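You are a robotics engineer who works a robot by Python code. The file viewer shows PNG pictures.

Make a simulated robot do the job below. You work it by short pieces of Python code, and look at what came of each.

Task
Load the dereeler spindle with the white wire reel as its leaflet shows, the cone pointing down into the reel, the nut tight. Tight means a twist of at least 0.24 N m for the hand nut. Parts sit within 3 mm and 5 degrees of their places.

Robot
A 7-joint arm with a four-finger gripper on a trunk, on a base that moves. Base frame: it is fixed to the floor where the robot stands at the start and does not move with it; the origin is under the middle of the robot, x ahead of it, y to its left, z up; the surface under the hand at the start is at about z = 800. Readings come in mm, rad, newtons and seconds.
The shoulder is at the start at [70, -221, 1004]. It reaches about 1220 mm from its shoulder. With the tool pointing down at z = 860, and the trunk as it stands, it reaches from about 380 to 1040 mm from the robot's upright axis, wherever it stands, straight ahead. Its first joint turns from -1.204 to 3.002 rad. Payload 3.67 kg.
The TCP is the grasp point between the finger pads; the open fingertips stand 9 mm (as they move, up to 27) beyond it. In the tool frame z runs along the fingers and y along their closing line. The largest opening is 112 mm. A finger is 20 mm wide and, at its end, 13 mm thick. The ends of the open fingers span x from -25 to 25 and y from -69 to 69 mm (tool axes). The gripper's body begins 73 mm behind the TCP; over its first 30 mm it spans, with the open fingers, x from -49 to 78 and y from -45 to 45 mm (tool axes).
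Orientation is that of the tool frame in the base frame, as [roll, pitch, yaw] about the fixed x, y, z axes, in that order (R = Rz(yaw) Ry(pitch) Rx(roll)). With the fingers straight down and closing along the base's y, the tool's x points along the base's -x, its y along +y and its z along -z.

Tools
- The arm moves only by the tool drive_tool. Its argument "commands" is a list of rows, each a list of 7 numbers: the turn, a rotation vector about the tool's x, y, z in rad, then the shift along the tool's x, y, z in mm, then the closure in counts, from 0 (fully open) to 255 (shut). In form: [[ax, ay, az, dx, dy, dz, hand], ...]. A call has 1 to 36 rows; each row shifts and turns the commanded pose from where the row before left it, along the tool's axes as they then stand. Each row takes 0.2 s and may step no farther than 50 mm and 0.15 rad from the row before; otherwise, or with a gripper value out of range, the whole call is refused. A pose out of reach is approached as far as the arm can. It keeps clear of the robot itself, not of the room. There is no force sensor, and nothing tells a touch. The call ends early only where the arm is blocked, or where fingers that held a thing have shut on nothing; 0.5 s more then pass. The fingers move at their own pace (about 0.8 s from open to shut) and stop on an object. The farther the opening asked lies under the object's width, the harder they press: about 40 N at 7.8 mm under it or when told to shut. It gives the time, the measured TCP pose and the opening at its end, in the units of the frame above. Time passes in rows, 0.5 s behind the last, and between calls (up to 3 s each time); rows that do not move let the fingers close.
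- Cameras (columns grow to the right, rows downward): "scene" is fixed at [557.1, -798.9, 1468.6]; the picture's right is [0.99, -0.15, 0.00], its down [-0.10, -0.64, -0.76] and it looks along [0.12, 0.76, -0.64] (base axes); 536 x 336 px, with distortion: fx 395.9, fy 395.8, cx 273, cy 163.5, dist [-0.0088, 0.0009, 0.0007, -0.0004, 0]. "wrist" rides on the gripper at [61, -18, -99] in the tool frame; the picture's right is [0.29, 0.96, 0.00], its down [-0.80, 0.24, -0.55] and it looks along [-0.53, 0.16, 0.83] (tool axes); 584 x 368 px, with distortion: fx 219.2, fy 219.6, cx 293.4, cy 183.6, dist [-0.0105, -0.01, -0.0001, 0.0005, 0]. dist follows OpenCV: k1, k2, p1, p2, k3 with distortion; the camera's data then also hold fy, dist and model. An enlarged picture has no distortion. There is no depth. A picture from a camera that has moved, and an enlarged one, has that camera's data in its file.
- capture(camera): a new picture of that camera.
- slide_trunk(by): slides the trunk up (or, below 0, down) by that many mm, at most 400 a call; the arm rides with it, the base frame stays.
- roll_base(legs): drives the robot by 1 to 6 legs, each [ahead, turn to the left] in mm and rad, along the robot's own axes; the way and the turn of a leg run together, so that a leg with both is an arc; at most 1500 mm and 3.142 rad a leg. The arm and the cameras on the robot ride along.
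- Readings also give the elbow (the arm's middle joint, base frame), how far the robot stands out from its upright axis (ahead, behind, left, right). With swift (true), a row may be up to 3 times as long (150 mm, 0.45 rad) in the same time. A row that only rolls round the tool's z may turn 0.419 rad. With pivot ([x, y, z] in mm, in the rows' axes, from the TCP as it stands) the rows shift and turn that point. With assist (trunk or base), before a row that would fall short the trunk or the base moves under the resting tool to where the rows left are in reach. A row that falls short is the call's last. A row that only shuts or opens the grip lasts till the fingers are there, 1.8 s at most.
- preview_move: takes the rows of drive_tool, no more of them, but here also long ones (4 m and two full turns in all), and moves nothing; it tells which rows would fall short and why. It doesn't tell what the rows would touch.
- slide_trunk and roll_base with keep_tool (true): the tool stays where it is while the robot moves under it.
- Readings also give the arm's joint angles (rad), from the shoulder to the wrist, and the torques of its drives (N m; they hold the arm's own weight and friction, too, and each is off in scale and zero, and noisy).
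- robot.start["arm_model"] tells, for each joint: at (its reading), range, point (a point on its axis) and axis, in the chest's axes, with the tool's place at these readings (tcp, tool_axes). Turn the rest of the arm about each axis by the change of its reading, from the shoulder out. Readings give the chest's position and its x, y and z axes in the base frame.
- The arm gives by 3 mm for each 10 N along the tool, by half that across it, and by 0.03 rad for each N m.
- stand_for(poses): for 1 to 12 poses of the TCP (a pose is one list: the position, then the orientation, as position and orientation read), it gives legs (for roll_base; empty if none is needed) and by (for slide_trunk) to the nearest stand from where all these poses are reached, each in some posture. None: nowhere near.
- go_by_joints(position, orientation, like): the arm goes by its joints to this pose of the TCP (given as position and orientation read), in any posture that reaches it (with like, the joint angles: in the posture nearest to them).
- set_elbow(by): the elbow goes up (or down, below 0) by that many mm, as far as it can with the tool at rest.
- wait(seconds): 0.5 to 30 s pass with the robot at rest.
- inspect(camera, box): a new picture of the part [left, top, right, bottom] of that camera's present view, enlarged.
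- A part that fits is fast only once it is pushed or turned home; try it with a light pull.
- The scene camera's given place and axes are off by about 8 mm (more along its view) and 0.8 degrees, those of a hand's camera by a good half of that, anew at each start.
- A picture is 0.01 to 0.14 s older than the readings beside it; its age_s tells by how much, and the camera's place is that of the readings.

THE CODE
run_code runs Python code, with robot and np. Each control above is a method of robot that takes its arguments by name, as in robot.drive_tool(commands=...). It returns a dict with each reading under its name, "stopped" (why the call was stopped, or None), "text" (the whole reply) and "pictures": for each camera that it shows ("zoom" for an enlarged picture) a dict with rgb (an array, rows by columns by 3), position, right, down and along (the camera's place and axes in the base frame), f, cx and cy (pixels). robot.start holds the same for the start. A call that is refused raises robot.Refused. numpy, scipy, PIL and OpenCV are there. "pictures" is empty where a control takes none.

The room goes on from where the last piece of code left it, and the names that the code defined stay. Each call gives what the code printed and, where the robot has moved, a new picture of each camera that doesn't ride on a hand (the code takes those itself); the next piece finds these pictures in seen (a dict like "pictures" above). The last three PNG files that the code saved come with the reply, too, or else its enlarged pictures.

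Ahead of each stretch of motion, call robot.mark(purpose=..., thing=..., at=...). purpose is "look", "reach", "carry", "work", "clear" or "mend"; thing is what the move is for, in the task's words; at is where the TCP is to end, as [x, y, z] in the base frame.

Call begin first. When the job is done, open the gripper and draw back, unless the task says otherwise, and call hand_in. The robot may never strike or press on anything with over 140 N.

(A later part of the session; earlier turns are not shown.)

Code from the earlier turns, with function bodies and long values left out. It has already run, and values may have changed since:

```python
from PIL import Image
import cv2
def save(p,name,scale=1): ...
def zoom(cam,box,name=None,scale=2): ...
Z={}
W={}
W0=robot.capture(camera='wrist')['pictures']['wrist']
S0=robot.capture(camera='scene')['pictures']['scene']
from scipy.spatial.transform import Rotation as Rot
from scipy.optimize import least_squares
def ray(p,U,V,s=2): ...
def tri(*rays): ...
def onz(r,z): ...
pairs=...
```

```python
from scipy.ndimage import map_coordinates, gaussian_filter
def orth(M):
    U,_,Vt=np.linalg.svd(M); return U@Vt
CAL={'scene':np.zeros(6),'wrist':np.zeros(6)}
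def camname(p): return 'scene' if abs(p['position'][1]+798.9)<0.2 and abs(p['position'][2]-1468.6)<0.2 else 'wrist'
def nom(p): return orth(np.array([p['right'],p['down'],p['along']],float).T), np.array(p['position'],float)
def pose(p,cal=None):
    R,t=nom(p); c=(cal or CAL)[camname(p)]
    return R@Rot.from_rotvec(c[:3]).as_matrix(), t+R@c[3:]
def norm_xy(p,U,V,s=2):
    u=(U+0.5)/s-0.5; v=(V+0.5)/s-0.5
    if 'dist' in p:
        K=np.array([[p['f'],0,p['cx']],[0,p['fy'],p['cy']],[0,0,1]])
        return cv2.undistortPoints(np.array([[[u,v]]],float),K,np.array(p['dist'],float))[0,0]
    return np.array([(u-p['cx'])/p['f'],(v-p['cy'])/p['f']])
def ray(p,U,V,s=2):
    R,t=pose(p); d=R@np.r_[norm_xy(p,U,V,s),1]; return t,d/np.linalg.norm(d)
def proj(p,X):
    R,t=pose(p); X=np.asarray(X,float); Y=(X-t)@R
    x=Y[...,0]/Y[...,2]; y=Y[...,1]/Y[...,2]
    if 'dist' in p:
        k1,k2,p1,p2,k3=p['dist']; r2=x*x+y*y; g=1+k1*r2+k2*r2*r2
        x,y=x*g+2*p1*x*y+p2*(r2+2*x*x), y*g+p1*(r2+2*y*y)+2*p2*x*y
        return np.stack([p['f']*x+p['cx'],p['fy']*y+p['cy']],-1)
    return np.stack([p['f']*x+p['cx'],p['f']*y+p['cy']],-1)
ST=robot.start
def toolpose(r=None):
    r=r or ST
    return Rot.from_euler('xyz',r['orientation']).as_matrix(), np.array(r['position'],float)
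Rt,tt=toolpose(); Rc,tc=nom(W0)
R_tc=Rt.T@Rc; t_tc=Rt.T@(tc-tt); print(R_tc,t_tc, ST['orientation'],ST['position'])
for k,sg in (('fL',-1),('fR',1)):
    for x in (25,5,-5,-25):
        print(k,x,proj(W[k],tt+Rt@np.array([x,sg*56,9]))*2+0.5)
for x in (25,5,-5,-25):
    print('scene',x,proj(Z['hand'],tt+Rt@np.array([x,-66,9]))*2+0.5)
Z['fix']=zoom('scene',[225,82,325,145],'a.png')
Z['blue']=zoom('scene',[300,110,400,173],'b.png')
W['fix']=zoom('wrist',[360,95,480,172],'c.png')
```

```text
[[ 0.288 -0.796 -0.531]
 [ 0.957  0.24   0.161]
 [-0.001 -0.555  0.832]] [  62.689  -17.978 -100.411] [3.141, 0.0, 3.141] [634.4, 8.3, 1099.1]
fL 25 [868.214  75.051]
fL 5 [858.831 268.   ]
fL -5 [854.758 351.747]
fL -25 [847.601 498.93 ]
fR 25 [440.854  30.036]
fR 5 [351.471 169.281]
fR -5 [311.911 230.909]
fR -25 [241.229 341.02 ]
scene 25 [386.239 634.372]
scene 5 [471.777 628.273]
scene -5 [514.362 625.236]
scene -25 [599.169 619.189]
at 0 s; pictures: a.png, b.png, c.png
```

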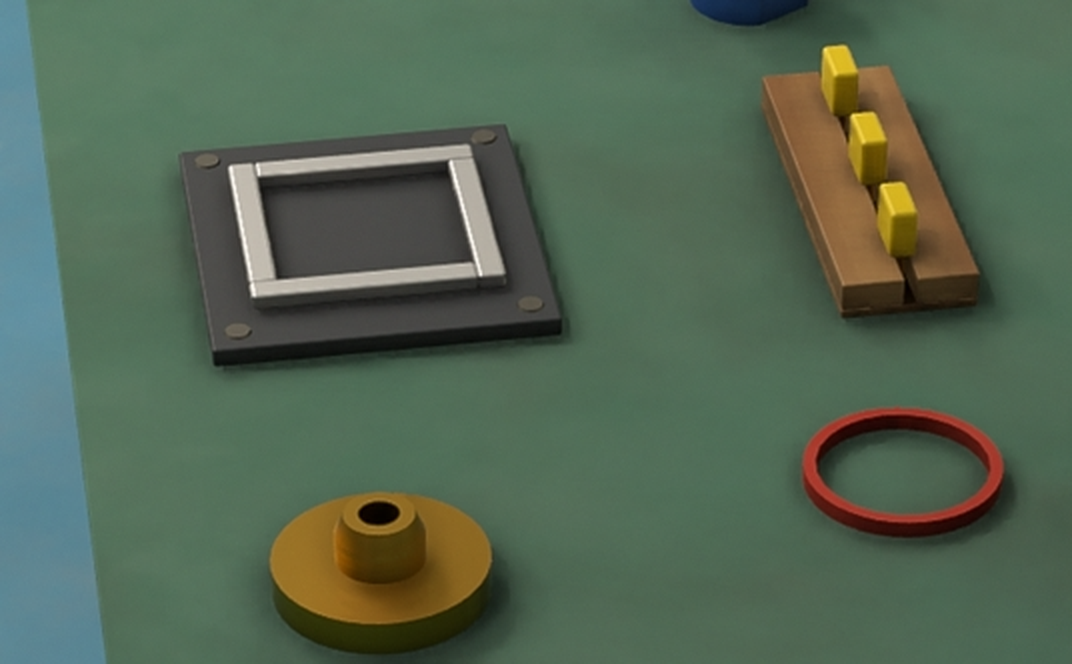

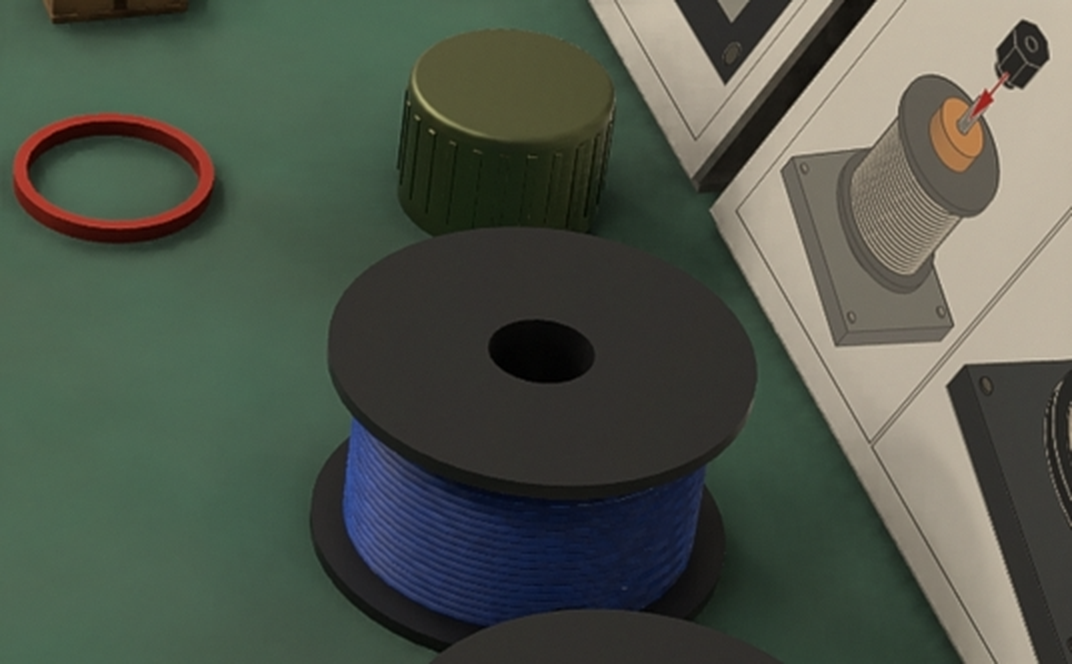

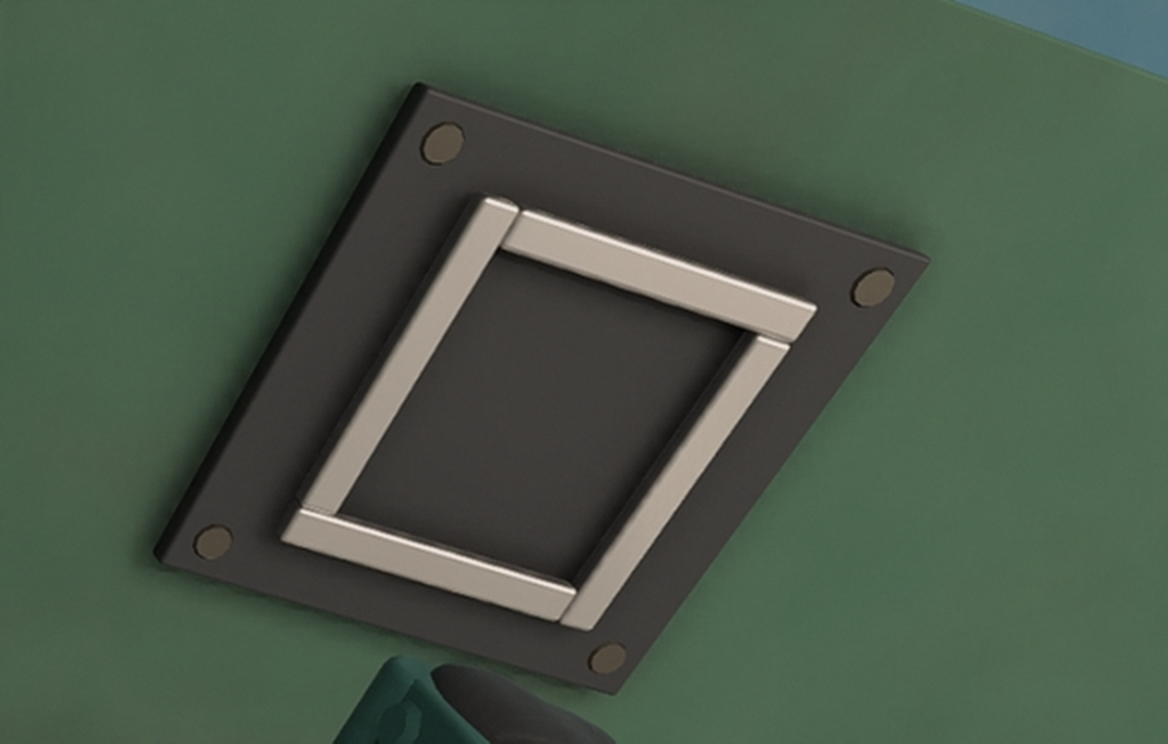

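```python
OBS=[]   # (name, cam, viewid, Rnom, tnom, xy, sigma)
def addobs(name,p,U,V,view,sig_px=1.0,s=2):
    R,t=nom(p); OBS.append((name,camname(p),view,R,t,norm_xy(p,U,V,s),sig_px/s/p['f']))
for k,(a,b) in pairs.items():
    addobs(k,*a,view=-1,sig_px=1.5); addobs(k,*b,view=0,sig_px=1.5)
more={'f1':((Z['fix'],238,330),(W['fix'],444,144)),'f2':((Z['fix'],206,160),(W['fix'],874,288)),
'f3':((Z['fix'],483,135),(W['fix'],608,659)),'f4':((Z['fix'],530,303),(W['fix'],213,542)),
'blue':((Z['blue'],541,351),(W['mid'],263,398)),'ring':((Z['fix'],903,466),(W['mid'],889,246))}
for k,(a,b) in more.items():
    addobs(k,*a,view=-1,sig_px=1.5 if k!='ring' else 3); addobs(k,*b,view=0,sig_px=1.5 if k!='ring' else 3)
addobs('b4',Z['spindle'],823,538,-1,1.5)
VIEWS={0:toolpose()}
# finger landmarks in the wrist camera: (picture,U,V, side, xkey)
FING=[(W['fL'],851,84,-1,0),(W['fL'],845,278,-1,1),(W['fL'],840,362,-1,2),(W['fL'],836,517,-1,3),
      (W['fR'],446,40,1,0),(W['fR'],357,180,1,1),(W['fR'],317,243,1,2),(W['fR'],245,355,1,3)]
# scene camera on near fingertips (outer lower edge) : view, pic,U,V, tool point, sigma mm
SF=[(0,Z['hand'],486,587,[15,-66,8],2.0),(0,Z['hand'],616,578,[-15,-66,8],2.0)]
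T_TC=np.array([61.,-18,-99]); 
def bundle(verbose=True,vs=(0.001,0.5)):
    global PTS,VC,FP
    names=sorted({o[0] for o in OBS}); views=sorted({o[2] for o in OBS if o[2]>=0})
    X0=[]
    for n in names:
        rs=[]
        for o in OBS:
            if o[0]==n:
                c=CAL[o[1]]; d=o[3]@Rot.from_rotvec(c[:3]).apply(np.r_[o[5],1]); rs.append((o[4]+o[3]@c[3:],d/np.linalg.norm(d)))
        X0.append(tri(*rs)[0] if len({o[2] for o in OBS if o[0]==n})>1 else onz(rs[0],810))
    nv=len(views)
    x0=np.r_[CAL['scene'],CAL['wrist'],25,5,56.5,9,np.zeros(6*nv),np.ravel(X0)]
    def res(x,split=False):
        cal={'scene':x[:6],'wrist':x[6:12]}; Rc={k:Rot.from_rotvec(v[:3]).as_matrix() for k,v in cal.items()}
        xo,xi,yy,zz=x[12:16]; vc=x[16:16+6*nv].reshape(-1,6); P=dict(zip(names,x[16+6*nv:].reshape(-1,3)))
        Rv=Rot.from_rotvec(vc[:,:3]).as_matrix()
        r=[]
        for n,cam,v,R,t,xy,sg in OBS:
            R2=R@Rc[cam]; t2=t+R@cal[cam][3:]
            if v>=0:
                i=views.index(v); R2=Rv[i]@R2; t2=t2+vc[i,3:]
            Y=(P[n]-t2)@R2; r+=list((Y[:2]/Y[2]-xy)/sg)
        f=[]
        R2=R_tc@Rc['wrist']; t2=T_TC+R_tc@cal['wrist'][3:]
        for p,U,V,sd,k in FING:
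            Y=(np.array([[xo,xi,-xi,-xo][k],sd*yy,zz])-t2)@R2
            f+=list((Y[:2]/Y[2]-norm_xy(p,U,V))*p['f']*2/3.0)
        for v,p,U,V,q,sg in SF:
            R,t=nom(p); R2=R@Rc['scene']; t2=t+R@cal['scene'][3:]
            Y=(VIEWS[v][1]+VIEWS[v][0]@np.array(q,float)-t2)@R2
            f+=list((Y[:2]-norm_xy(p,U,V)*Y[2])/sg)
        pr=list(x[:3]/0.012)+list(x[3:6]/np.array([6,6,12]))+list(x[6:9]/0.007)+list(x[9:12]/np.array([3,3,6]))
        pr+=[(xo-25)/0.5,(xi-5)/0.5,(yy-56.5)/0.5,(zz-9)/0.6]
        pr+=list((vc/np.array([vs[0]]*3+[vs[1]]*3)).ravel())
        for g in ('b','f'):
            pr+=[(P[g+str(i)][2]-P[g+'1'][2])/0.05 for i in (2,3,4)]
            pr+=list((P[g+'1']+P[g+'3']-P[g+'2']-P[g+'4'])[:2]/0.05)
            pr+=[(np.linalg.norm(P[g+'1']-P[g+'3'])-np.linalg.norm(P[g+'2']-P[g+'4']))/0.05]
        pr+=list(((P['b1']+P['b3'])/2-P['sp_top'])[:2]/0.1)
        if split: return np.array(r).reshape(-1,2),np.array(f),np.array(pr),P,dict(zip(views,vc))
        return np.r_[r,f,pr]
    s=least_squares(res,x0,loss='soft_l1',f_scale=2.0,x_scale='jac')
    CAL['scene']=s.x[:6].copy(); CAL['wrist']=s.x[6:12].copy(); FP=s.x[12:16]
    r,f,pr,PTS,VC=res(s.x,True)
    sd=np.sqrt(np.diag(np.linalg.pinv(s.jac.T@s.jac)))
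    if verbose:
        print('scene',s.x[:3]*1000,s.x[3:6],'sd',sd[:3]*1000,sd[3:6]); print('wrist',s.x[6:9]*1000,s.x[9:12],'sd',sd[6:9]*1000,sd[9:12]); print('fing',FP)
        print('rms',np.sqrt((r**2).mean()),'f',f.round(1))
        for o,e in zip(OBS,r):
            if np.abs(e).max()>2.5: print(' big',o[0],o[1],o[2],e)
        for v in VC: print('view',v,VC[v][:3]*1000,VC[v][3:])
        for i,n in enumerate(names): print(n,PTS[n],sd[16+6*nv+3*i:16+6*nv+3*i+3])
bundle()
```

```text
scene [ -4.893 -10.761   8.967] [-7.96   4.564  8.062] sd [2.707 2.565 2.488] [2.508 3.193 8.463]
wrist [ 0.761 -3.868  1.468] [ 1.462 -1.739 -0.984] sd [2.693 3.469 1.976] [0.53  0.502 1.068]
fing [25.192  5.03  56.456  8.763]
rms 0.28801861903500187 f [ 0.2 -0.4 -0.3  0.3  0.4  0.5 -0.2 -1.6  0.5  0.  -0.2  0.4 -0.3  0.2 -0.2 -0.1  0.6 -0.4  0.5 -0.6]
view 0 [-0.161 -0.199  0.17 ] [0.183 0.042 0.143]
b1 [ 619.084 -210.15   808.033] [1.066 2.164 3.669]
b2 [619.498 -99.12  808.034] [0.986 1.278 3.669]
b3 [730.373 -99.535 808.03 ] [1.695 1.341 3.669]
b4 [ 729.961 -210.564  808.032] [1.741 2.211 3.669]
blue [851.762 -44.089 853.301] [2.832 1.256 3.307]
f1 [613.122 212.546 803.405] [1.204 2.966 4.272]
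f2 [613.428 307.683 803.406] [1.314 4.07  4.272]
f3 [698.288 307.406 803.405] [1.752 4.078 4.273]
f4 [697.979 212.269 803.403] [1.673 2.979 4.271]
gold_top [639.444  92.418 821.183] [1.107 1.507 3.685]
nut_top [ 663.233 -407.067  817.331] [1.509 4.087 3.745]
or_top [ 619.932 -266.438  821.63 ] [1.138 2.705 3.562]
ring [786.81  118.295 800.511] [2.447 2.206 4.186]
sp_top [ 674.714 -154.856  904.046] [1.262 1.691 2.683]
at 0 s; pictures: none, as the robot has not moved
```

```python
def basis(n):
    n=np.array(n,float); n/=np.linalg.norm(n)
    a=np.array([1.,0,0]) if abs(n[0])<0.9 else np.array([0,1.,0])
    a=a-n*(a@n); a/=np.linalg.norm(a); return a,np.cross(n,a),n
def circ(c,r,n=(0,0,1),th=None):
    th=np.linspace(0,2*np.pi,120,endpoint=False) if th is None else th
    a,b,_=basis(n); return np.array(c,float)+r*(np.outer(np.cos(th),a)+np.outer(np.sin(th),b))
def edges(p,c,r,n=(0,0,1),w=3.0,th=None,minmag=2.0):
    th=np.linspace(0,2*np.pi,120,endpoint=False) if th is None else th
    uv=proj(p,circ(c,r,n,th)); tg=proj(p,circ(c,r,n,th+1e-3))-uv; tg/=np.linalg.norm(tg,axis=1)[:,None]
    nr=np.c_[tg[:,1],-tg[:,0]]; im=gaussian_filter(p['rgb'].astype(float),(0.7,0.7,0))
    s=np.arange(-w,w+0.01,0.1); out=[]; H,Wd=im.shape[:2]
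    for q,m in zip(uv,nr):
        if not(w+2<q[0]<Wd-w-3 and w+2<q[1]<H-w-3): continue
        def sm(o): return np.stack([map_coordinates(im[...,k],[q[1]+(s+o)*m[1],q[0]+(s+o)*m[0]],order=1) for k in range(3)],1)
        g=np.linalg.norm(sm(0.7)-sm(-0.7),axis=1); i=g.argmax()
        if 2<i<len(s)-3 and g[i]>minmag:
            j=slice(max(0,i-10),i+11); ww=np.clip(g[j]-0.7*g[i],0,None); out.append(q+m*(s[j]@ww/ww.sum()))
    return np.array(out).reshape(-1,2)
def cdist(p,E,c,r,n=(0,0,1)):
    th=np.linspace(0,2*np.pi,360,endpoint=False); uv=proj(p,circ(c,r,n,th))
    i=((E[:,None]-uv[None])**2).sum(2).argmin(1); tg=uv[(i+1)%360]-uv[i-1]; tg/=np.linalg.norm(tg,axis=1)[:,None]
    d=E-uv[i]; return d[:,0]*tg[:,1]-d[:,1]*tg[:,0]
def fitc(ps,c,r,free='xyr',n=(0,0,1),ws=(4,2,1.5),th=None):
    x=np.r_[c,r].astype(float); idx=['xyzr'.index(k) for k in free]
    for w in ws:
        Es=[edges(p,x[:3],x[3],n,w,th) for p in ps]
        def res(y):
            z=x.copy(); z[idx]=y; return np.concatenate([cdist(p,E,z[:3],z[3],n) for p,E in zip(ps,Es)])
        s=least_squares(res,x[idx],loss='cauchy',f_scale=0.4); x[idx]=s.x
    return x,round(float(np.median(np.abs(s.fun))),2),len(s.fun)
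def overlay(p,curves,name,s=2,gain=1.0):
    im=np.array(Image.fromarray(np.clip(p['rgb']*gain,0,255).astype(np.uint8)).resize((p['rgb'].shape[1]*s,p['rgb'].shape[0]*s),Image.LANCZOS))
    for X in curves:
        for q in (proj(p,X).reshape(-1,2)+0.5)*s-0.5:
            if 0<=q[0]<im.shape[1]-1 and 0<=q[1]<im.shape[0]-1: im[int(round(q[1])),int(round(q[0]))]=(0,255,255)
    Image.fromarray(im).save(name)
near=np.linspace(np.pi*1.15,np.pi*1.8,60)
g=PTS['gold_top']; cs=[]
for nm,dz,r in (('hole',0,5.5),('top',0,9.5),('fl',-16,28)):
    f=fitc([Z['gold'],W['gold']],g+[0,0,dz],r,'xyzr',ws=(6,3,1.5) if nm=='fl' else (3,2,1.5)); print('gold',nm,f); cs.append(circ(f[0][:3],f[0][3]))
f=fitc([Z['gold']],f[0][:3]-[0,0,10],f[0][3],'z',th=near); print(f); cs.append(circ(f[0][:3],f[0][3]))
overlay(Z['gold'],cs,'a.png')
g=PTS['or_top']; cs=[]
for nm,dz,r in (('hole',0,5.5),('top',0,9.5),('fl',-16,22.5)):
    f=fitc([Z['orange'],W['orange']],g+[0,0,dz],r,'xyzr',ws=(5,3,1.5) if nm=='fl' else (3,2,1.5)); print('or',nm,f); cs.append(circ(f[0][:3],f[0][3]))
f2=fitc([Z['orange']],f[0][:3],12,'r',th=near); print(f2); cs.append(circ(f2[0][:3],f2[0][3]))
f=fitc([Z['orange']],f[0][:3]-[0,0,10],f[0][3],'z',th=near); print(f); cs.append(circ(f[0][:3],f[0][3]))
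overlay(Z['orange'],cs,'b.png')
g=onz(ray(Z['reel'],580,259),PTS['blue'][2]); cs=[]
for nm,dz,r in (('hole',0,12),('top',0,47)):
    f=fitc([Z['reel']],g+[0,0,dz],r,'xyr',ws=(8,3,1.5)); print('reel',nm,f); cs.append(circ(f[0][:3],f[0][3]))
f2=fitc([Z['reel']],f[0][:3]-[0,0,4],f[0][3],'z',th=near); print(f2)
f=fitc([Z['reel']],f[0][:3]-[0,0,57],f[0][3],'z',th=near); print(f); cs.append(circ(f[0][:3],f[0][3]))
overlay(Z['reel'],cs,'c.png')
print('sp',fitc([Z['spindle'],W['spindle']],PTS['sp_top'],4,'xyzr',ws=(2,1.5)))
print('nut hole',fitc([Z['nut'],W['orange']],PTS['nut_top'],5.5,'xyzr',ws=(3,1.5)))
NV=np.array([onz(ray(Z['nut'],*q),PTS['nut_top'][2]) for q in [(217,362),(298,396),(335,473),(301,546),(216,572),(132,536),(98,460),(134,387)]])
d=NV-PTS['nut_top']; print(np.hypot(d[:,0],d[:,1]),np.degrees(np.arctan2(d[:,1],d[:,0]))%45)
```

```text
gold hole (array([639.287,  92.321, 821.173,   5.552]), 0.1, 240)
gold top (array([639.247,  92.254, 821.234,   9.565]), 0.13, 221)
gold fl (array([639.27 ,  92.312, 807.025,  29.302]), 0.11, 240)
(array([639.27 ,  92.312, 796.985,  29.302]), 0.23, 60)
or hole (array([ 619.844, -266.345,  821.531,    5.528]), 0.14, 240)
or top (array([ 619.801, -266.344,  821.493,    9.591]), 0.13, 205)
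or fl (array([ 619.811, -266.349,  807.387,   22.245]), 0.12, 239)
(array([ 619.811, -266.349,  807.387,   12.123]), 0.15, 59)
(array([ 619.811, -266.349,  797.35 ,   22.245]), 0.15, 60)
reel hole (array([ 827.199, -185.875,  853.301,   12.499]), 0.05, 120)
reel top (array([ 827.165, -185.91 ,  853.301,   50.43 ]), 0.12, 112)
(array([ 827.165, -185.91 ,  849.283,   50.43 ]), 0.13, 60)
(array([ 827.165, -185.91 ,  796.711,   50.43 ]), 0.06, 57)
sp (array([ 674.735, -154.744,  904.242,    4.034]), 0.1, 196)
nut hole (array([ 663.161, -406.988,  817.242,    5.311]), 0.06, 240)
[18.197 18.08  18.231 18.345 18.202 18.15  18.181 18.232] [32.144 32.792 31.488 31.992 32.484 32.846 33.155 32.198]
at 0 s; pictures: a.png, b.png, c.png
```

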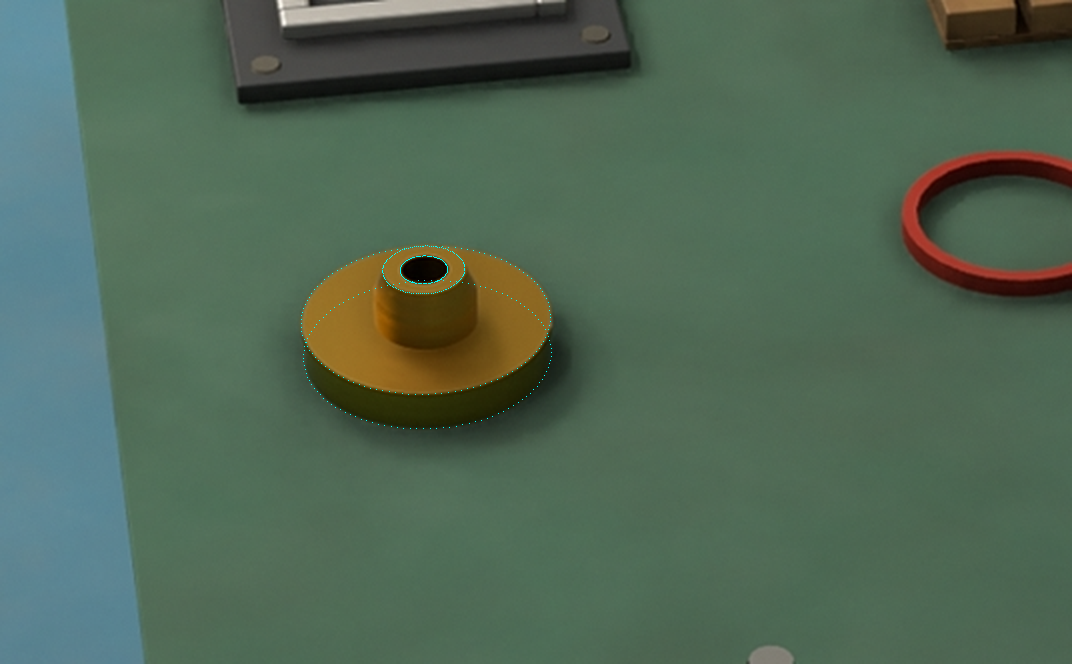

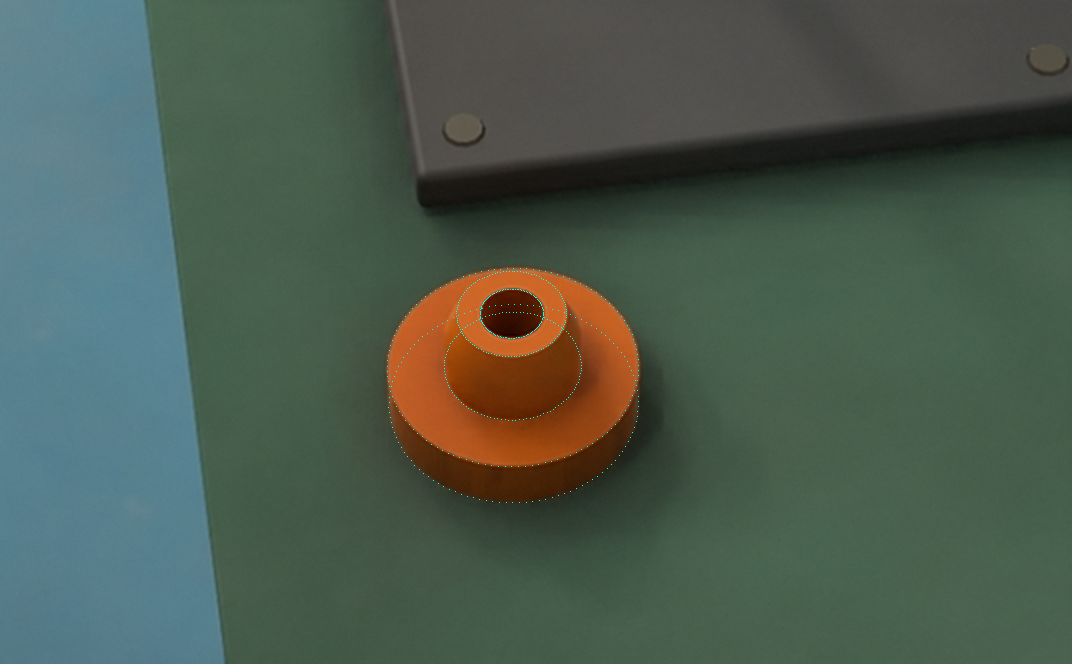

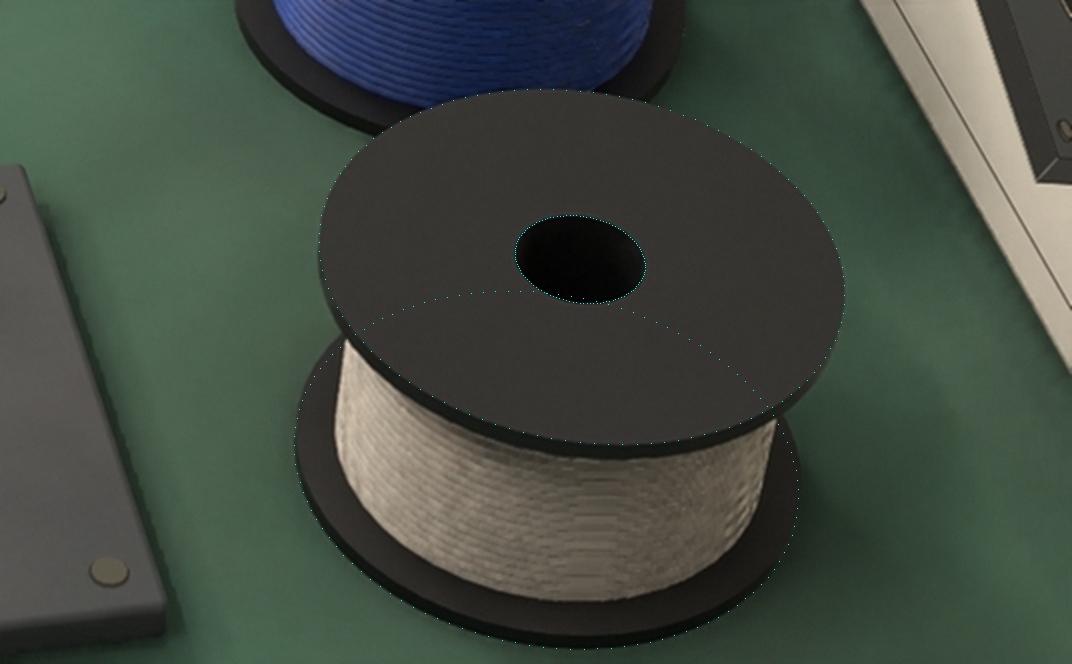

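```python
RD=np.array([[-1.,0,0],[0,1,0],[0,0,-1]])
def Ry(a): return Rot.from_rotvec([0,a,0]).as_matrix()
def Rz(a): return Rot.from_rotvec([0,0,a]).as_matrix()
def Rx(a): return Rot.from_rotvec([a,0,0]).as_matrix()
def rows_from(R0,p0,poses):
    rows=[]
    for R,p,g in poses:
        rows.append([float(v) for v in np.r_[Rot.from_matrix(R0.T@R).as_rotvec(),R0.T@(np.array(p,float)-p0),g]]); R0,p0=R,np.array(p,float)
    return rows
print('edge',onz(ray(Z['orange'],146,0),797),onz(ray(Z['orange'],224,663),797),onz(ray(Z['gold'],67,0),797))
R0,p0=toolpose()
RH=Ry(-np.pi/2)@RD; print(RH)
ps=[(RD,[639,92,825],0),(RD,[639,92,950],0),(RD,[674,-154,950],0),(RD,[674,-154,836],0),(RD,[674,-154,950],0),(RD,[825,-185,850],0),(RD,[674,-154,980],0),(RD,[674,-154,940],0),(RH,[600,-264,880],0),(RH,[600,-264,826],0),(RD,[620,-264,850],0)]
r=robot.preview_move(commands=rows_from(R0,p0,ps)); print(r['text']); print(r.keys())
print(robot.stand_for(poses=[list(map(float,np.r_[p,Rot.from_matrix(R).as_euler('xyz')])) for R,p,g in ps])['text'])
```

```text
edge [ 564.005 -157.198  797.   ] [ 563.104 -313.463  797.   ] [565.668 261.461 797.   ]
[[-0.  0.  1.]
 [ 0.  1.  0.]
 [-1.  0. -0.]]
would fall short: row 9, 10, 11 (row 9: joint 4 at its end (1 is at the shoulder); short by 58.0 mm and 0.628 rad; another posture of the arm reaches the last pose; with assist the robot looks for a place from which the rows are in reach)
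dict_keys(['stopped', 'text', 'would fall short', 'pictures'])
legs: []
by: 100.0
at 0 s; pictures: scene
```

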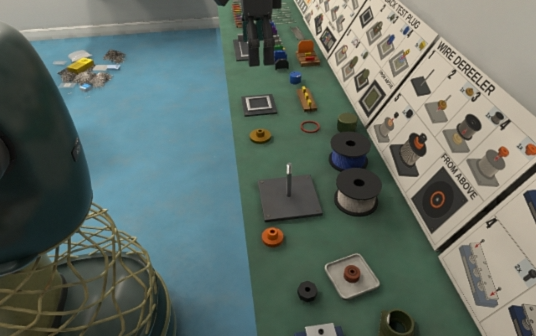

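```python
AM=robot.start['arm_model']; q_at=np.array(AM['at']); RNG=np.array(AM['range']); JP=np.array(AM['point']); JA=np.array(AM['axis']); JA/=np.linalg.norm(JA,axis=1)[:,None]
def fk(q,chest):
    R=np.eye(3); t=np.zeros(3); pts=[]; axs=[]
    for i in range(7):
        pts.append(R@JP[i]+t+chest); axs.append(R@JA[i])
        Ri=Rot.from_rotvec(JA[i]*(q[i]-q_at[i])).as_matrix(); t=R@(JP[i]-Ri@JP[i])+t; R=R@Ri
    return R@orth(np.array(AM['tool_axes']).T), R@np.array(AM['tcp'])+t+chest, np.array(pts), np.array(axs)
def ik(R,p,q0,chest):
    def res(q):
        Rq,pq,_,_=fk(q,chest); return np.r_[(pq-p),300*Rot.from_matrix(Rq@R.T).as_rotvec(),0.5*(q-q0)]
    s=least_squares(res,np.clip(q0,RNG[:,0]+.03,RNG[:,1]-.03),bounds=(RNG[:,0]+.02,RNG[:,1]-.02)); return s.x,np.linalg.norm(s.fun[:6])
for back,up in ((0,0),(0,100),(0,200),(100,0),(150,0),(200,0),(100,100)):
    ch=np.array([-back,0,1003.+up]); q=q_at.copy(); print('back',back,'up',up)
    for R,p in ((RD,[825,-185,850]),(RD,[674,-154,900]),(Ry(-.8)@RD,[600,-264,860]),(RH,[600,-264,826])):
        q,e=ik(R,np.array(p,float),q,ch); print('  ',q,round(e,1),fk(q,ch)[2][3])
```

```text
back 0 up 0
   [ 2.389  0.135  0.219  1.572 -0.326 -0.868  0.286] 0.0 [ 448.948 -283.378 1355.51 ]
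   [ 2.663  0.12   0.23   1.958 -0.307 -0.759  0.379] 0.0 [ 339.587 -275.084 1445.935]
   [ 2.754 -0.015 -0.133  2.493 -0.263  0.529  0.19 ] 13.9 [ 299.828 -218.34  1470.915]
   [ 2.191  0.142 -0.072  2.493 -0.177  1.907 -0.077] 29.1 [ 509.503 -297.517 1272.656]
back 0 up 100
   [ 2.264  0.118  0.199  1.579 -0.345 -0.731  0.3  ] 0.0 [ 490.715 -275.249 1405.963]
   [ 2.521  0.079  0.197  1.986 -0.329 -0.578  0.395] 0.0 [ 400.595 -255.081 1504.628]
   [ 2.479 -0.044 -0.143  2.493 -0.204  0.817  0.168] 5.2 [ 417.865 -203.405 1490.817]
   [ 1.976  0.303  0.03   2.433 -0.291  1.987 -0.272] 0.0 [ 540.639 -375.567 1265.347]
back 0 up 200
   [ 2.121  0.098  0.18   1.546 -0.359 -0.616  0.309] 0.0 [ 530.283 -265.617 1443.523]
   [ 2.359  0.032  0.161  1.973 -0.341 -0.416  0.407] 0.0 [ 461.864 -231.897 1546.574]
   [ 2.22  -0.026 -0.126  2.43  -0.142  1.015  0.12 ] 0.0 [ 505.975 -212.148 1488.54 ]
   [ 1.733  0.44   0.153  2.271 -0.441  1.987 -0.428] 0.0 [ 542.441 -437.498 1244.062]
back 100 up 0
   [ 2.22   0.113  0.248  1.233 -0.31  -1.032  0.227] 0.0 [ 403.636 -270.742 1287.968]
   [ 2.518  0.113  0.242  1.695 -0.302 -0.875  0.332] 0.0 [ 301.085 -271.002 1402.564]
   [ 2.669  0.007 -0.099  2.308 -0.216  0.446  0.159] 0.0 [ 238.684 -228.409 1449.677]
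   [ 2.265  0.054 -0.08   2.366 -0.093  1.675  0.017] 0.0 [ 392.216 -252.275 1307.093]
back 150 up 0
   [ 2.117  0.092  0.263  1.021 -0.3   -1.135  0.191] 0.0 [ 381.278 -259.749 1242.624]
   [ 2.44   0.105  0.25   1.549 -0.298 -0.941  0.306] 0.0 [ 281.268 -266.861 1376.01 ]
   [ 2.62   0.016 -0.086  2.193 -0.216  0.38   0.164] 0.0 [ 210.471 -232.443 1435.732]
   [ 2.261  0.047 -0.073  2.261 -0.083  1.573  0.026] 0.0 [ 343.344 -248.388 1305.892]
back 200 up 0
   [ 1.985  0.061  0.277  0.744 -0.291 -1.27   0.147] 0.0 [ 359.646 -243.116 1180.274]
   [ 2.357  0.095  0.259  1.389 -0.294 -1.015  0.279] 0.0 [ 261.316 -261.081 1345.057]
   [ 2.567  0.026 -0.073  2.074 -0.217  0.313  0.168] 0.0 [ 182.814 -237.118 1419.706]
   [ 2.248  0.044 -0.065  2.152 -0.076  1.477  0.03 ] 0.0 [ 297.435 -246.659 1300.24 ]
back 100 up 100
   [ 2.109  0.105  0.235  1.241 -0.324 -0.911  0.236] 0.0 [ 432.814 -267.274 1338.294]
   [ 2.396  0.088  0.215  1.723 -0.321 -0.719  0.346] 0.0 [ 348.076 -259.048 1459.866]
   [ 2.451 -0.005 -0.104  2.289 -0.174  0.645  0.137] 0.0 [ 329.25  -222.223 1480.712]
   [ 2.032  0.046 -0.073  2.257 -0.076  1.798  0.027] 0.0 [ 451.128 -248.024 1301.653]
at 0 s; pictures: none, as the robot has not moved
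```

```python
robot.mark(purpose='reach',thing='gold lower seat of the dereeler',at=[639,92,827])
r=robot.roll_base(legs=[[-120,0]],keep_tool=True); print(r['text']); ST=r
R0,p0=toolpose()
r=robot.preview_move(commands=rows_from(R0,p0,ps)); print(r['text'])
```

```text
t: 3.0
position: [634.8, 8.2, 1099.4]
orientation: [3.141, 0.0, 3.141]
finger_gap: 112.0
joint angles: [2.676, -0.051, 0.403, 1.475, -0.145, -1.22, 0.435]
joint torques: [34.53, 9.7, 1.56, -14.25, 0.06, 0.4, -0.25]
elbow: [214.2, -179.5, 1452.6]
trunk travel left (down, up): [-452.0, 388.0]
robot x, y, heading: [-117.1, 0.5, 0.001]
stands out: [816.0, 280.0, 300.0, 300.0]
chest position: [-119.3, -0.3, 1004.6]
chest axes: [[1.0, 0.0, 0.0001], [0.0, 1.0, 0.0003], [-0.0001, -0.0003, 1.0]]
every row is in reach
at 3 s; pictures: scene
```

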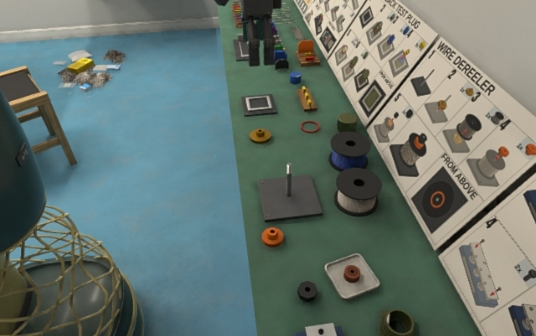

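```python
from scipy.spatial.transform import Slerp
from scipy.ndimage import gaussian_filter1d
CMD=[*toolpose(),0.0]
LOG=[]
def plan(wps,v=40.,w=0.13,blend=12.,nmin=2,ease=True):
    """wps: list of (R,p,grip); rounded corners, eased ends; v mm per row at most"""
    K=[tuple(CMD)]+[(R,np.array(p,float),g) for R,p,g in wps]
    d=[max(np.linalg.norm(b[1]-a[1])/v,Rot.from_matrix(a[0].T@b[0]).magnitude()/w,1e-3) for a,b in zip(K,K[1:])]
    s=np.r_[0,np.cumsum(d)]; L=s[-1]; u=np.linspace(0,L,1001)
    P=np.stack([np.interp(u,s,[k[1][i] for k in K]) for i in range(3)],1)
    if len(wps)>1 and blend>0:
        sg=min(blend/v/L*1000,150); Pp=np.r_[2*P[0]-P[:0:-1],P,2*P[-1]-P[-2::-1]]; P=gaussian_filter1d(Pp,sg,axis=0)[1000:2001]
    sl=Slerp(s,Rot.from_matrix([k[0] for k in K]))
    n=nmin
    while True:
        i=np.arange(n); sp=np.minimum(1,np.minimum(i+1,n-i)/2.5) if ease else np.ones(n)
        if sp.sum()>=L: break
        n+=1
    uu=np.clip(np.cumsum(sp)/sp.sum()*L,0,L)
    out=[(sl(x).as_matrix(),np.array([np.interp(x,u,P[:,i]) for i in range(3)]),round(float(np.interp(x,s,[k[2] for k in K])))) for x in uu]
    out[-1]=K[-1]
    return out
def run(poses,show=True,**kw):
    global ST
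    rows=rows_from(CMD[0],CMD[1],poses)
    r=robot.drive_tool(commands=rows,**kw); ST=r; CMD[:]=[poses[-1][0],np.array(poses[-1][1],float),poses[-1][2]]
    R,p=toolpose(); LOG.append((CMD[0].copy(),CMD[1].copy(),CMD[2],{k:v for k,v in r.items() if k!='pictures'}))
    if show or r['stopped']:
        print('rows',len(rows),'stopped',r['stopped'],'t',r['t'],'cmd',CMD[1],'g',CMD[2],'pos',p,'err',p-CMD[1],'rot',Rot.from_matrix(R@CMD[0].T).as_rotvec(),'gap',r['finger_gap']); print('  q',r['joint angles'],'tau',r['joint torques'])
    return r
def go(wps,**kw): return run(plan(wps,**kw))
def wrist(name=None):
    global WP
    WP=robot.capture(camera='wrist')['pictures']['wrist']
    if name: save(WP,name,2)
    R,t=toolpose(); print('cam in tool',R.T@(WP['position']-t))
    return WP
wrist()
r=go([(RD,[639,92,880],75)]); print(r['text']); print(r['pictures'].keys())
wrist('a.png')
```

```text
cam in tool [  62.689  -17.978 -100.411]
rows 8 stopped None t 5.4 cmd [639.  92. 880.] g 75 pos [642.3  91.4 879.4] err [ 3.3 -0.6 -0.6] rot [-0.    -0.005  0.001] gap 78.4
  q [2.459, -0.201, 0.408, 1.555, -0.143, -0.888, 0.531] tau [38.87, 14.49, 1.16, -12.5, 0.1, 0.19, -0.35]
t: 5.4
position: [642.3, 91.4, 879.4]
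orientation: [3.142, 0.005, -3.141]
finger_gap: 78.4
joint angles: [2.459, -0.201, 0.408, 1.555, -0.143, -0.888, 0.531]
joint torques: [38.87, 14.49, 1.16, -12.5, 0.1, 0.19, -0.35]
elbow: [296.6, -99.8, 1376.4]
joints allow a turn about the tool's z of: [0.175, -4.189]
trunk travel left (down, up): [-452.0, 388.0]
robot x, y, heading: [-116.9, 0.5, 0.001]
stands out: [829.0, 280.0, 300.0, 301.0]
chest position: [-118.9, -0.1, 1004.3]
chest axes: [[1.0, 0.0001, -0.0002], [-0.0001, 1.0, 0.0001], [0.0002, -0.0001, 1.0]]
dict_keys([])
cam in tool [  62.105  -19.004 -101.404]
at 5 s; pictures: scene, a.png
```

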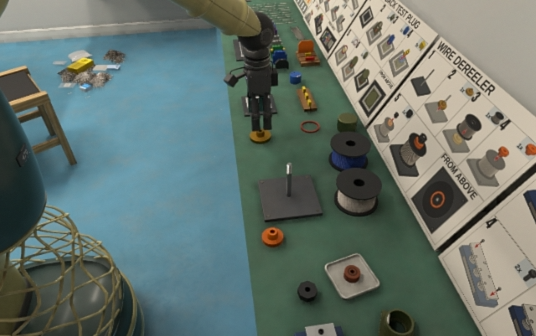

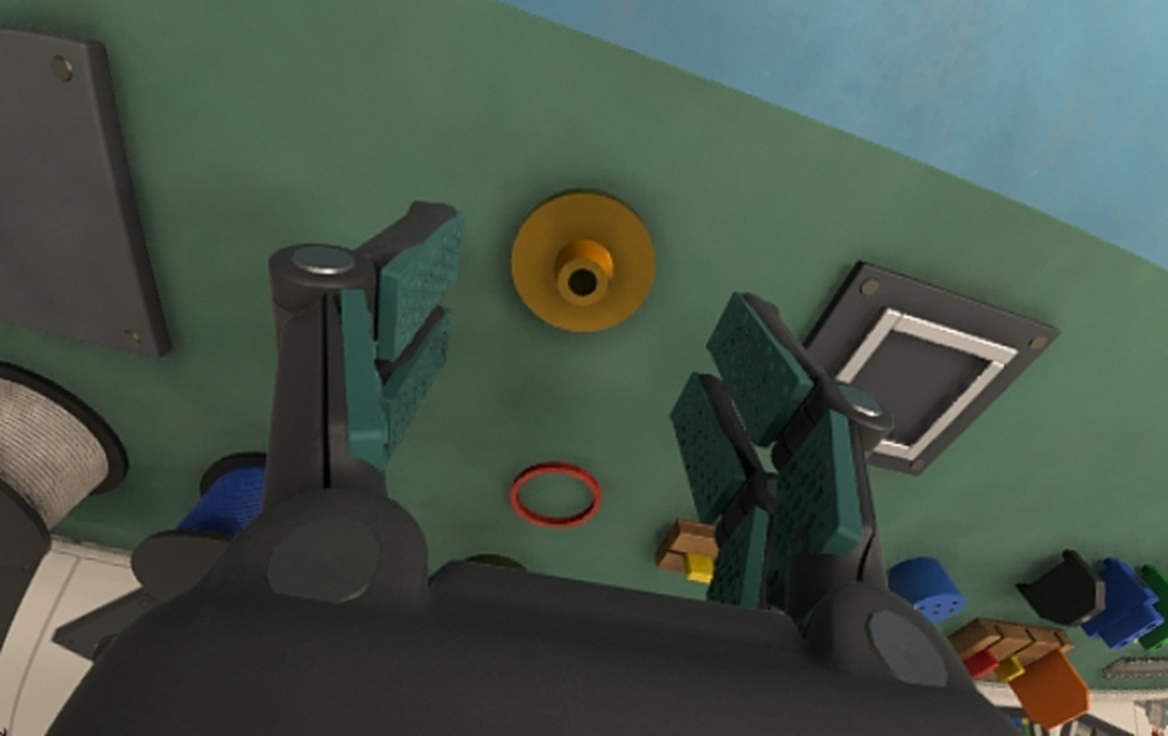

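```python
T_TC=t_tc.copy()
def toolfrom(p):
    Rc,tc=nom(p); R=Rc@R_tc.T; return R,tc-R@T_TC
def zoomat(cam,X,name=None,half=None):
    p=S0 if cam=='scene' else WP; H,Wd=p['rgb'].shape[:2]
    R,t=pose(p); Y=(np.array(X)-t)@R
    if Y[2]<=0 or np.hypot(Y[0],Y[1])/Y[2]>1.9: return None
    u,v=proj(p,X)
    if not(3<u<Wd-3 and 3<v<H-3): return None
    hw=half or Wd/12; hh=hw*H/Wd
    u=np.clip(u,hw,Wd-hw); v=np.clip(v,hh,H-hh)
    return zoom(cam,[int(round(u-hw)),int(round(v-hh)),int(round(u+hw)),int(round(v+hh))],name)
def findc(p,c,r,n=(0,0,1),search=25,th=None):
    """coarse search of a circle's image shift; returns moved centre"""
    im=gaussian_filter(p['rgb'].astype(float),(1.2,1.2,0)); gy,gx=np.gradient(im,axis=(0,1))
    th=np.linspace(0,2*np.pi,48,endpoint=False) if th is None else th
    uv=proj(p,circ(c,r,n,th)); tg=proj(p,circ(c,r,n,th+1e-3))-uv; tg/=np.linalg.norm(tg,axis=1)[:,None]
    d=np.arange(-search,search+1); DX,DY=np.meshgrid(d,d); sc=np.zeros(DX.shape); H,Wd=im.shape[:2]
    for q,t in zip(uv,tg):
        x=np.clip(np.round(q[0]+DX).astype(int),0,Wd-1); y=np.clip(np.round(q[1]+DY).astype(int),0,H-1)
        a=np.linalg.norm(gx[y,x]*t[1]-gy[y,x]*t[0],axis=-1); b=np.linalg.norm(gx[y,x]*t[0]+gy[y,x]*t[1],axis=-1)
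        sc+=np.sqrt(np.clip(a-b,0,12))
    i=sc.argmax(); q=proj(p,c)+[DX.flat[i],DY.flat[i]]
    o,dd=ray(p,q[0],q[1],1); n=np.array(n,float); return o+dd*((np.array(c)-o)@n)/(dd@n)
RAD={'gold_top':5.5,'or_top':5.5,'nut_top':5.27,'sp_top':4.0,'blue':12.4,'white':12.4}
for i in '1234': RAD['b'+i]=3.8; RAD['f'+i]=3.8
def observe(cam,names,view,sheet='c.png',search=25,add=True):
    tiles=[]; out={}
    for n in names:
        p=zoomat(cam,PTS[n])
        if p is None: print(n,'out of view'); continue
        try:
            c=findc(p,PTS[n],RAD[n],search=search); f=fitc([p],c,RAD[n],'xyr',ws=(3,2))
        except Exception as e: print(n,'failed',e); continue
        q=proj(p,f[0][:3]); print(n,f,'shift',f[0][:3]-PTS[n]); out[n]=(p,q,f)
        if add:
            OBS[:]=[o for o in OBS if not(o[0]==n and o[2]==view)]
            addobs(n,p,q[0],q[1],view,sig_px=0.5,s=1)
        overlay(p,[circ(f[0][:3],f[0][3])[::3]],'/tmp/t.png'); im=Image.open('/tmp/t.png'); U,V=q*2
        tiles.append(im.crop((U-120,V-120,U+120,V+120)))
    if tiles and sheet:
        sh=Image.new('RGB',(240*min(5,len(tiles)),240*((len(tiles)+4)//5)))
        for i,t in enumerate(tiles): sh.paste(t,(240*(i%5),240*(i//5)))
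        sh.save(sheet)
    return out
r=robot.capture(camera='wrist'); print(r['text'],r.keys()); WP=r['pictures']['wrist']; print(toolfrom(WP))
VIEWS[1]=toolfrom(WP)
observe('wrist',['gold_top','b2','b3','f1','f2','f3'],1,'a.png',search=40)
observe('scene',['b1','b2','b3','b4','sp_top','or_top','nut_top','blue'],-1,'b.png',search=5)
W['f1']=zoom('wrist',[180,90,420,240],'c.png')
```

```text
taken dict_keys(['stopped', 'text', 'taken', 'pictures'])
(array([[-1.   , -0.001,  0.001],
       [-0.001,  1.   , -0.001],
       [-0.001, -0.001, -1.   ]]), array([642.492,  90.297, 880.139]))
gold_top (array([642.223,  90.482, 821.183,   5.671]), 0.06, 120) shift [ 2.779 -1.936  0.   ]
b2 (array([ 621.906, -102.582,  808.034,    4.084]), 0.33, 118) shift [ 2.409 -3.462  0.   ]
b3 (array([ 733.567, -102.313,  808.03 ,    4.038]), 0.21, 92) shift [ 3.194 -2.778  0.   ]
f1 (array([615.404, 212.323, 803.405,   3.556]), 0.18, 83) shift [ 2.283 -0.224  0.   ]
f2 (array([615.521, 308.767, 803.406,   3.532]), 0.16, 119) shift [2.093 1.085 0.   ]
f3 (array([694.367, 298.589, 803.405,   4.066]), 0.31, 52) shift [-3.921 -8.817  0.   ]
b1 (array([ 619.109, -210.041,  808.033,    3.412]), 0.13, 120) shift [0.025 0.109 0.   ]
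b2 (array([619.379, -99.045, 808.034,   3.365]), 0.12, 120) shift [-0.119  0.075  0.   ]
b3 (array([730.462, -99.432, 808.03 ,   3.446]), 0.12, 120) shift [0.088 0.103 0.   ]
b4 (array([ 730.119, -210.452,  808.032,    3.362]), 0.1, 120) shift [0.158 0.112 0.   ]
sp_top (array([ 674.943, -154.502,  904.046,    4.045]), 0.06, 107) shift [0.23  0.354 0.   ]
or_top (array([ 619.897, -266.503,  821.63 ,    5.519]), 0.03, 120) shift [-0.036 -0.065  0.   ]
nut_top (array([ 663.217, -406.989,  817.331,    5.3  ]), 0.05, 120) shift [-0.016  0.078  0.   ]
blue (array([851.896, -44.027, 853.301,  12.483]), 0.05, 120) shift [0.134 0.062 0.   ]
at 5 s; pictures: t.png, b.png, c.png
```

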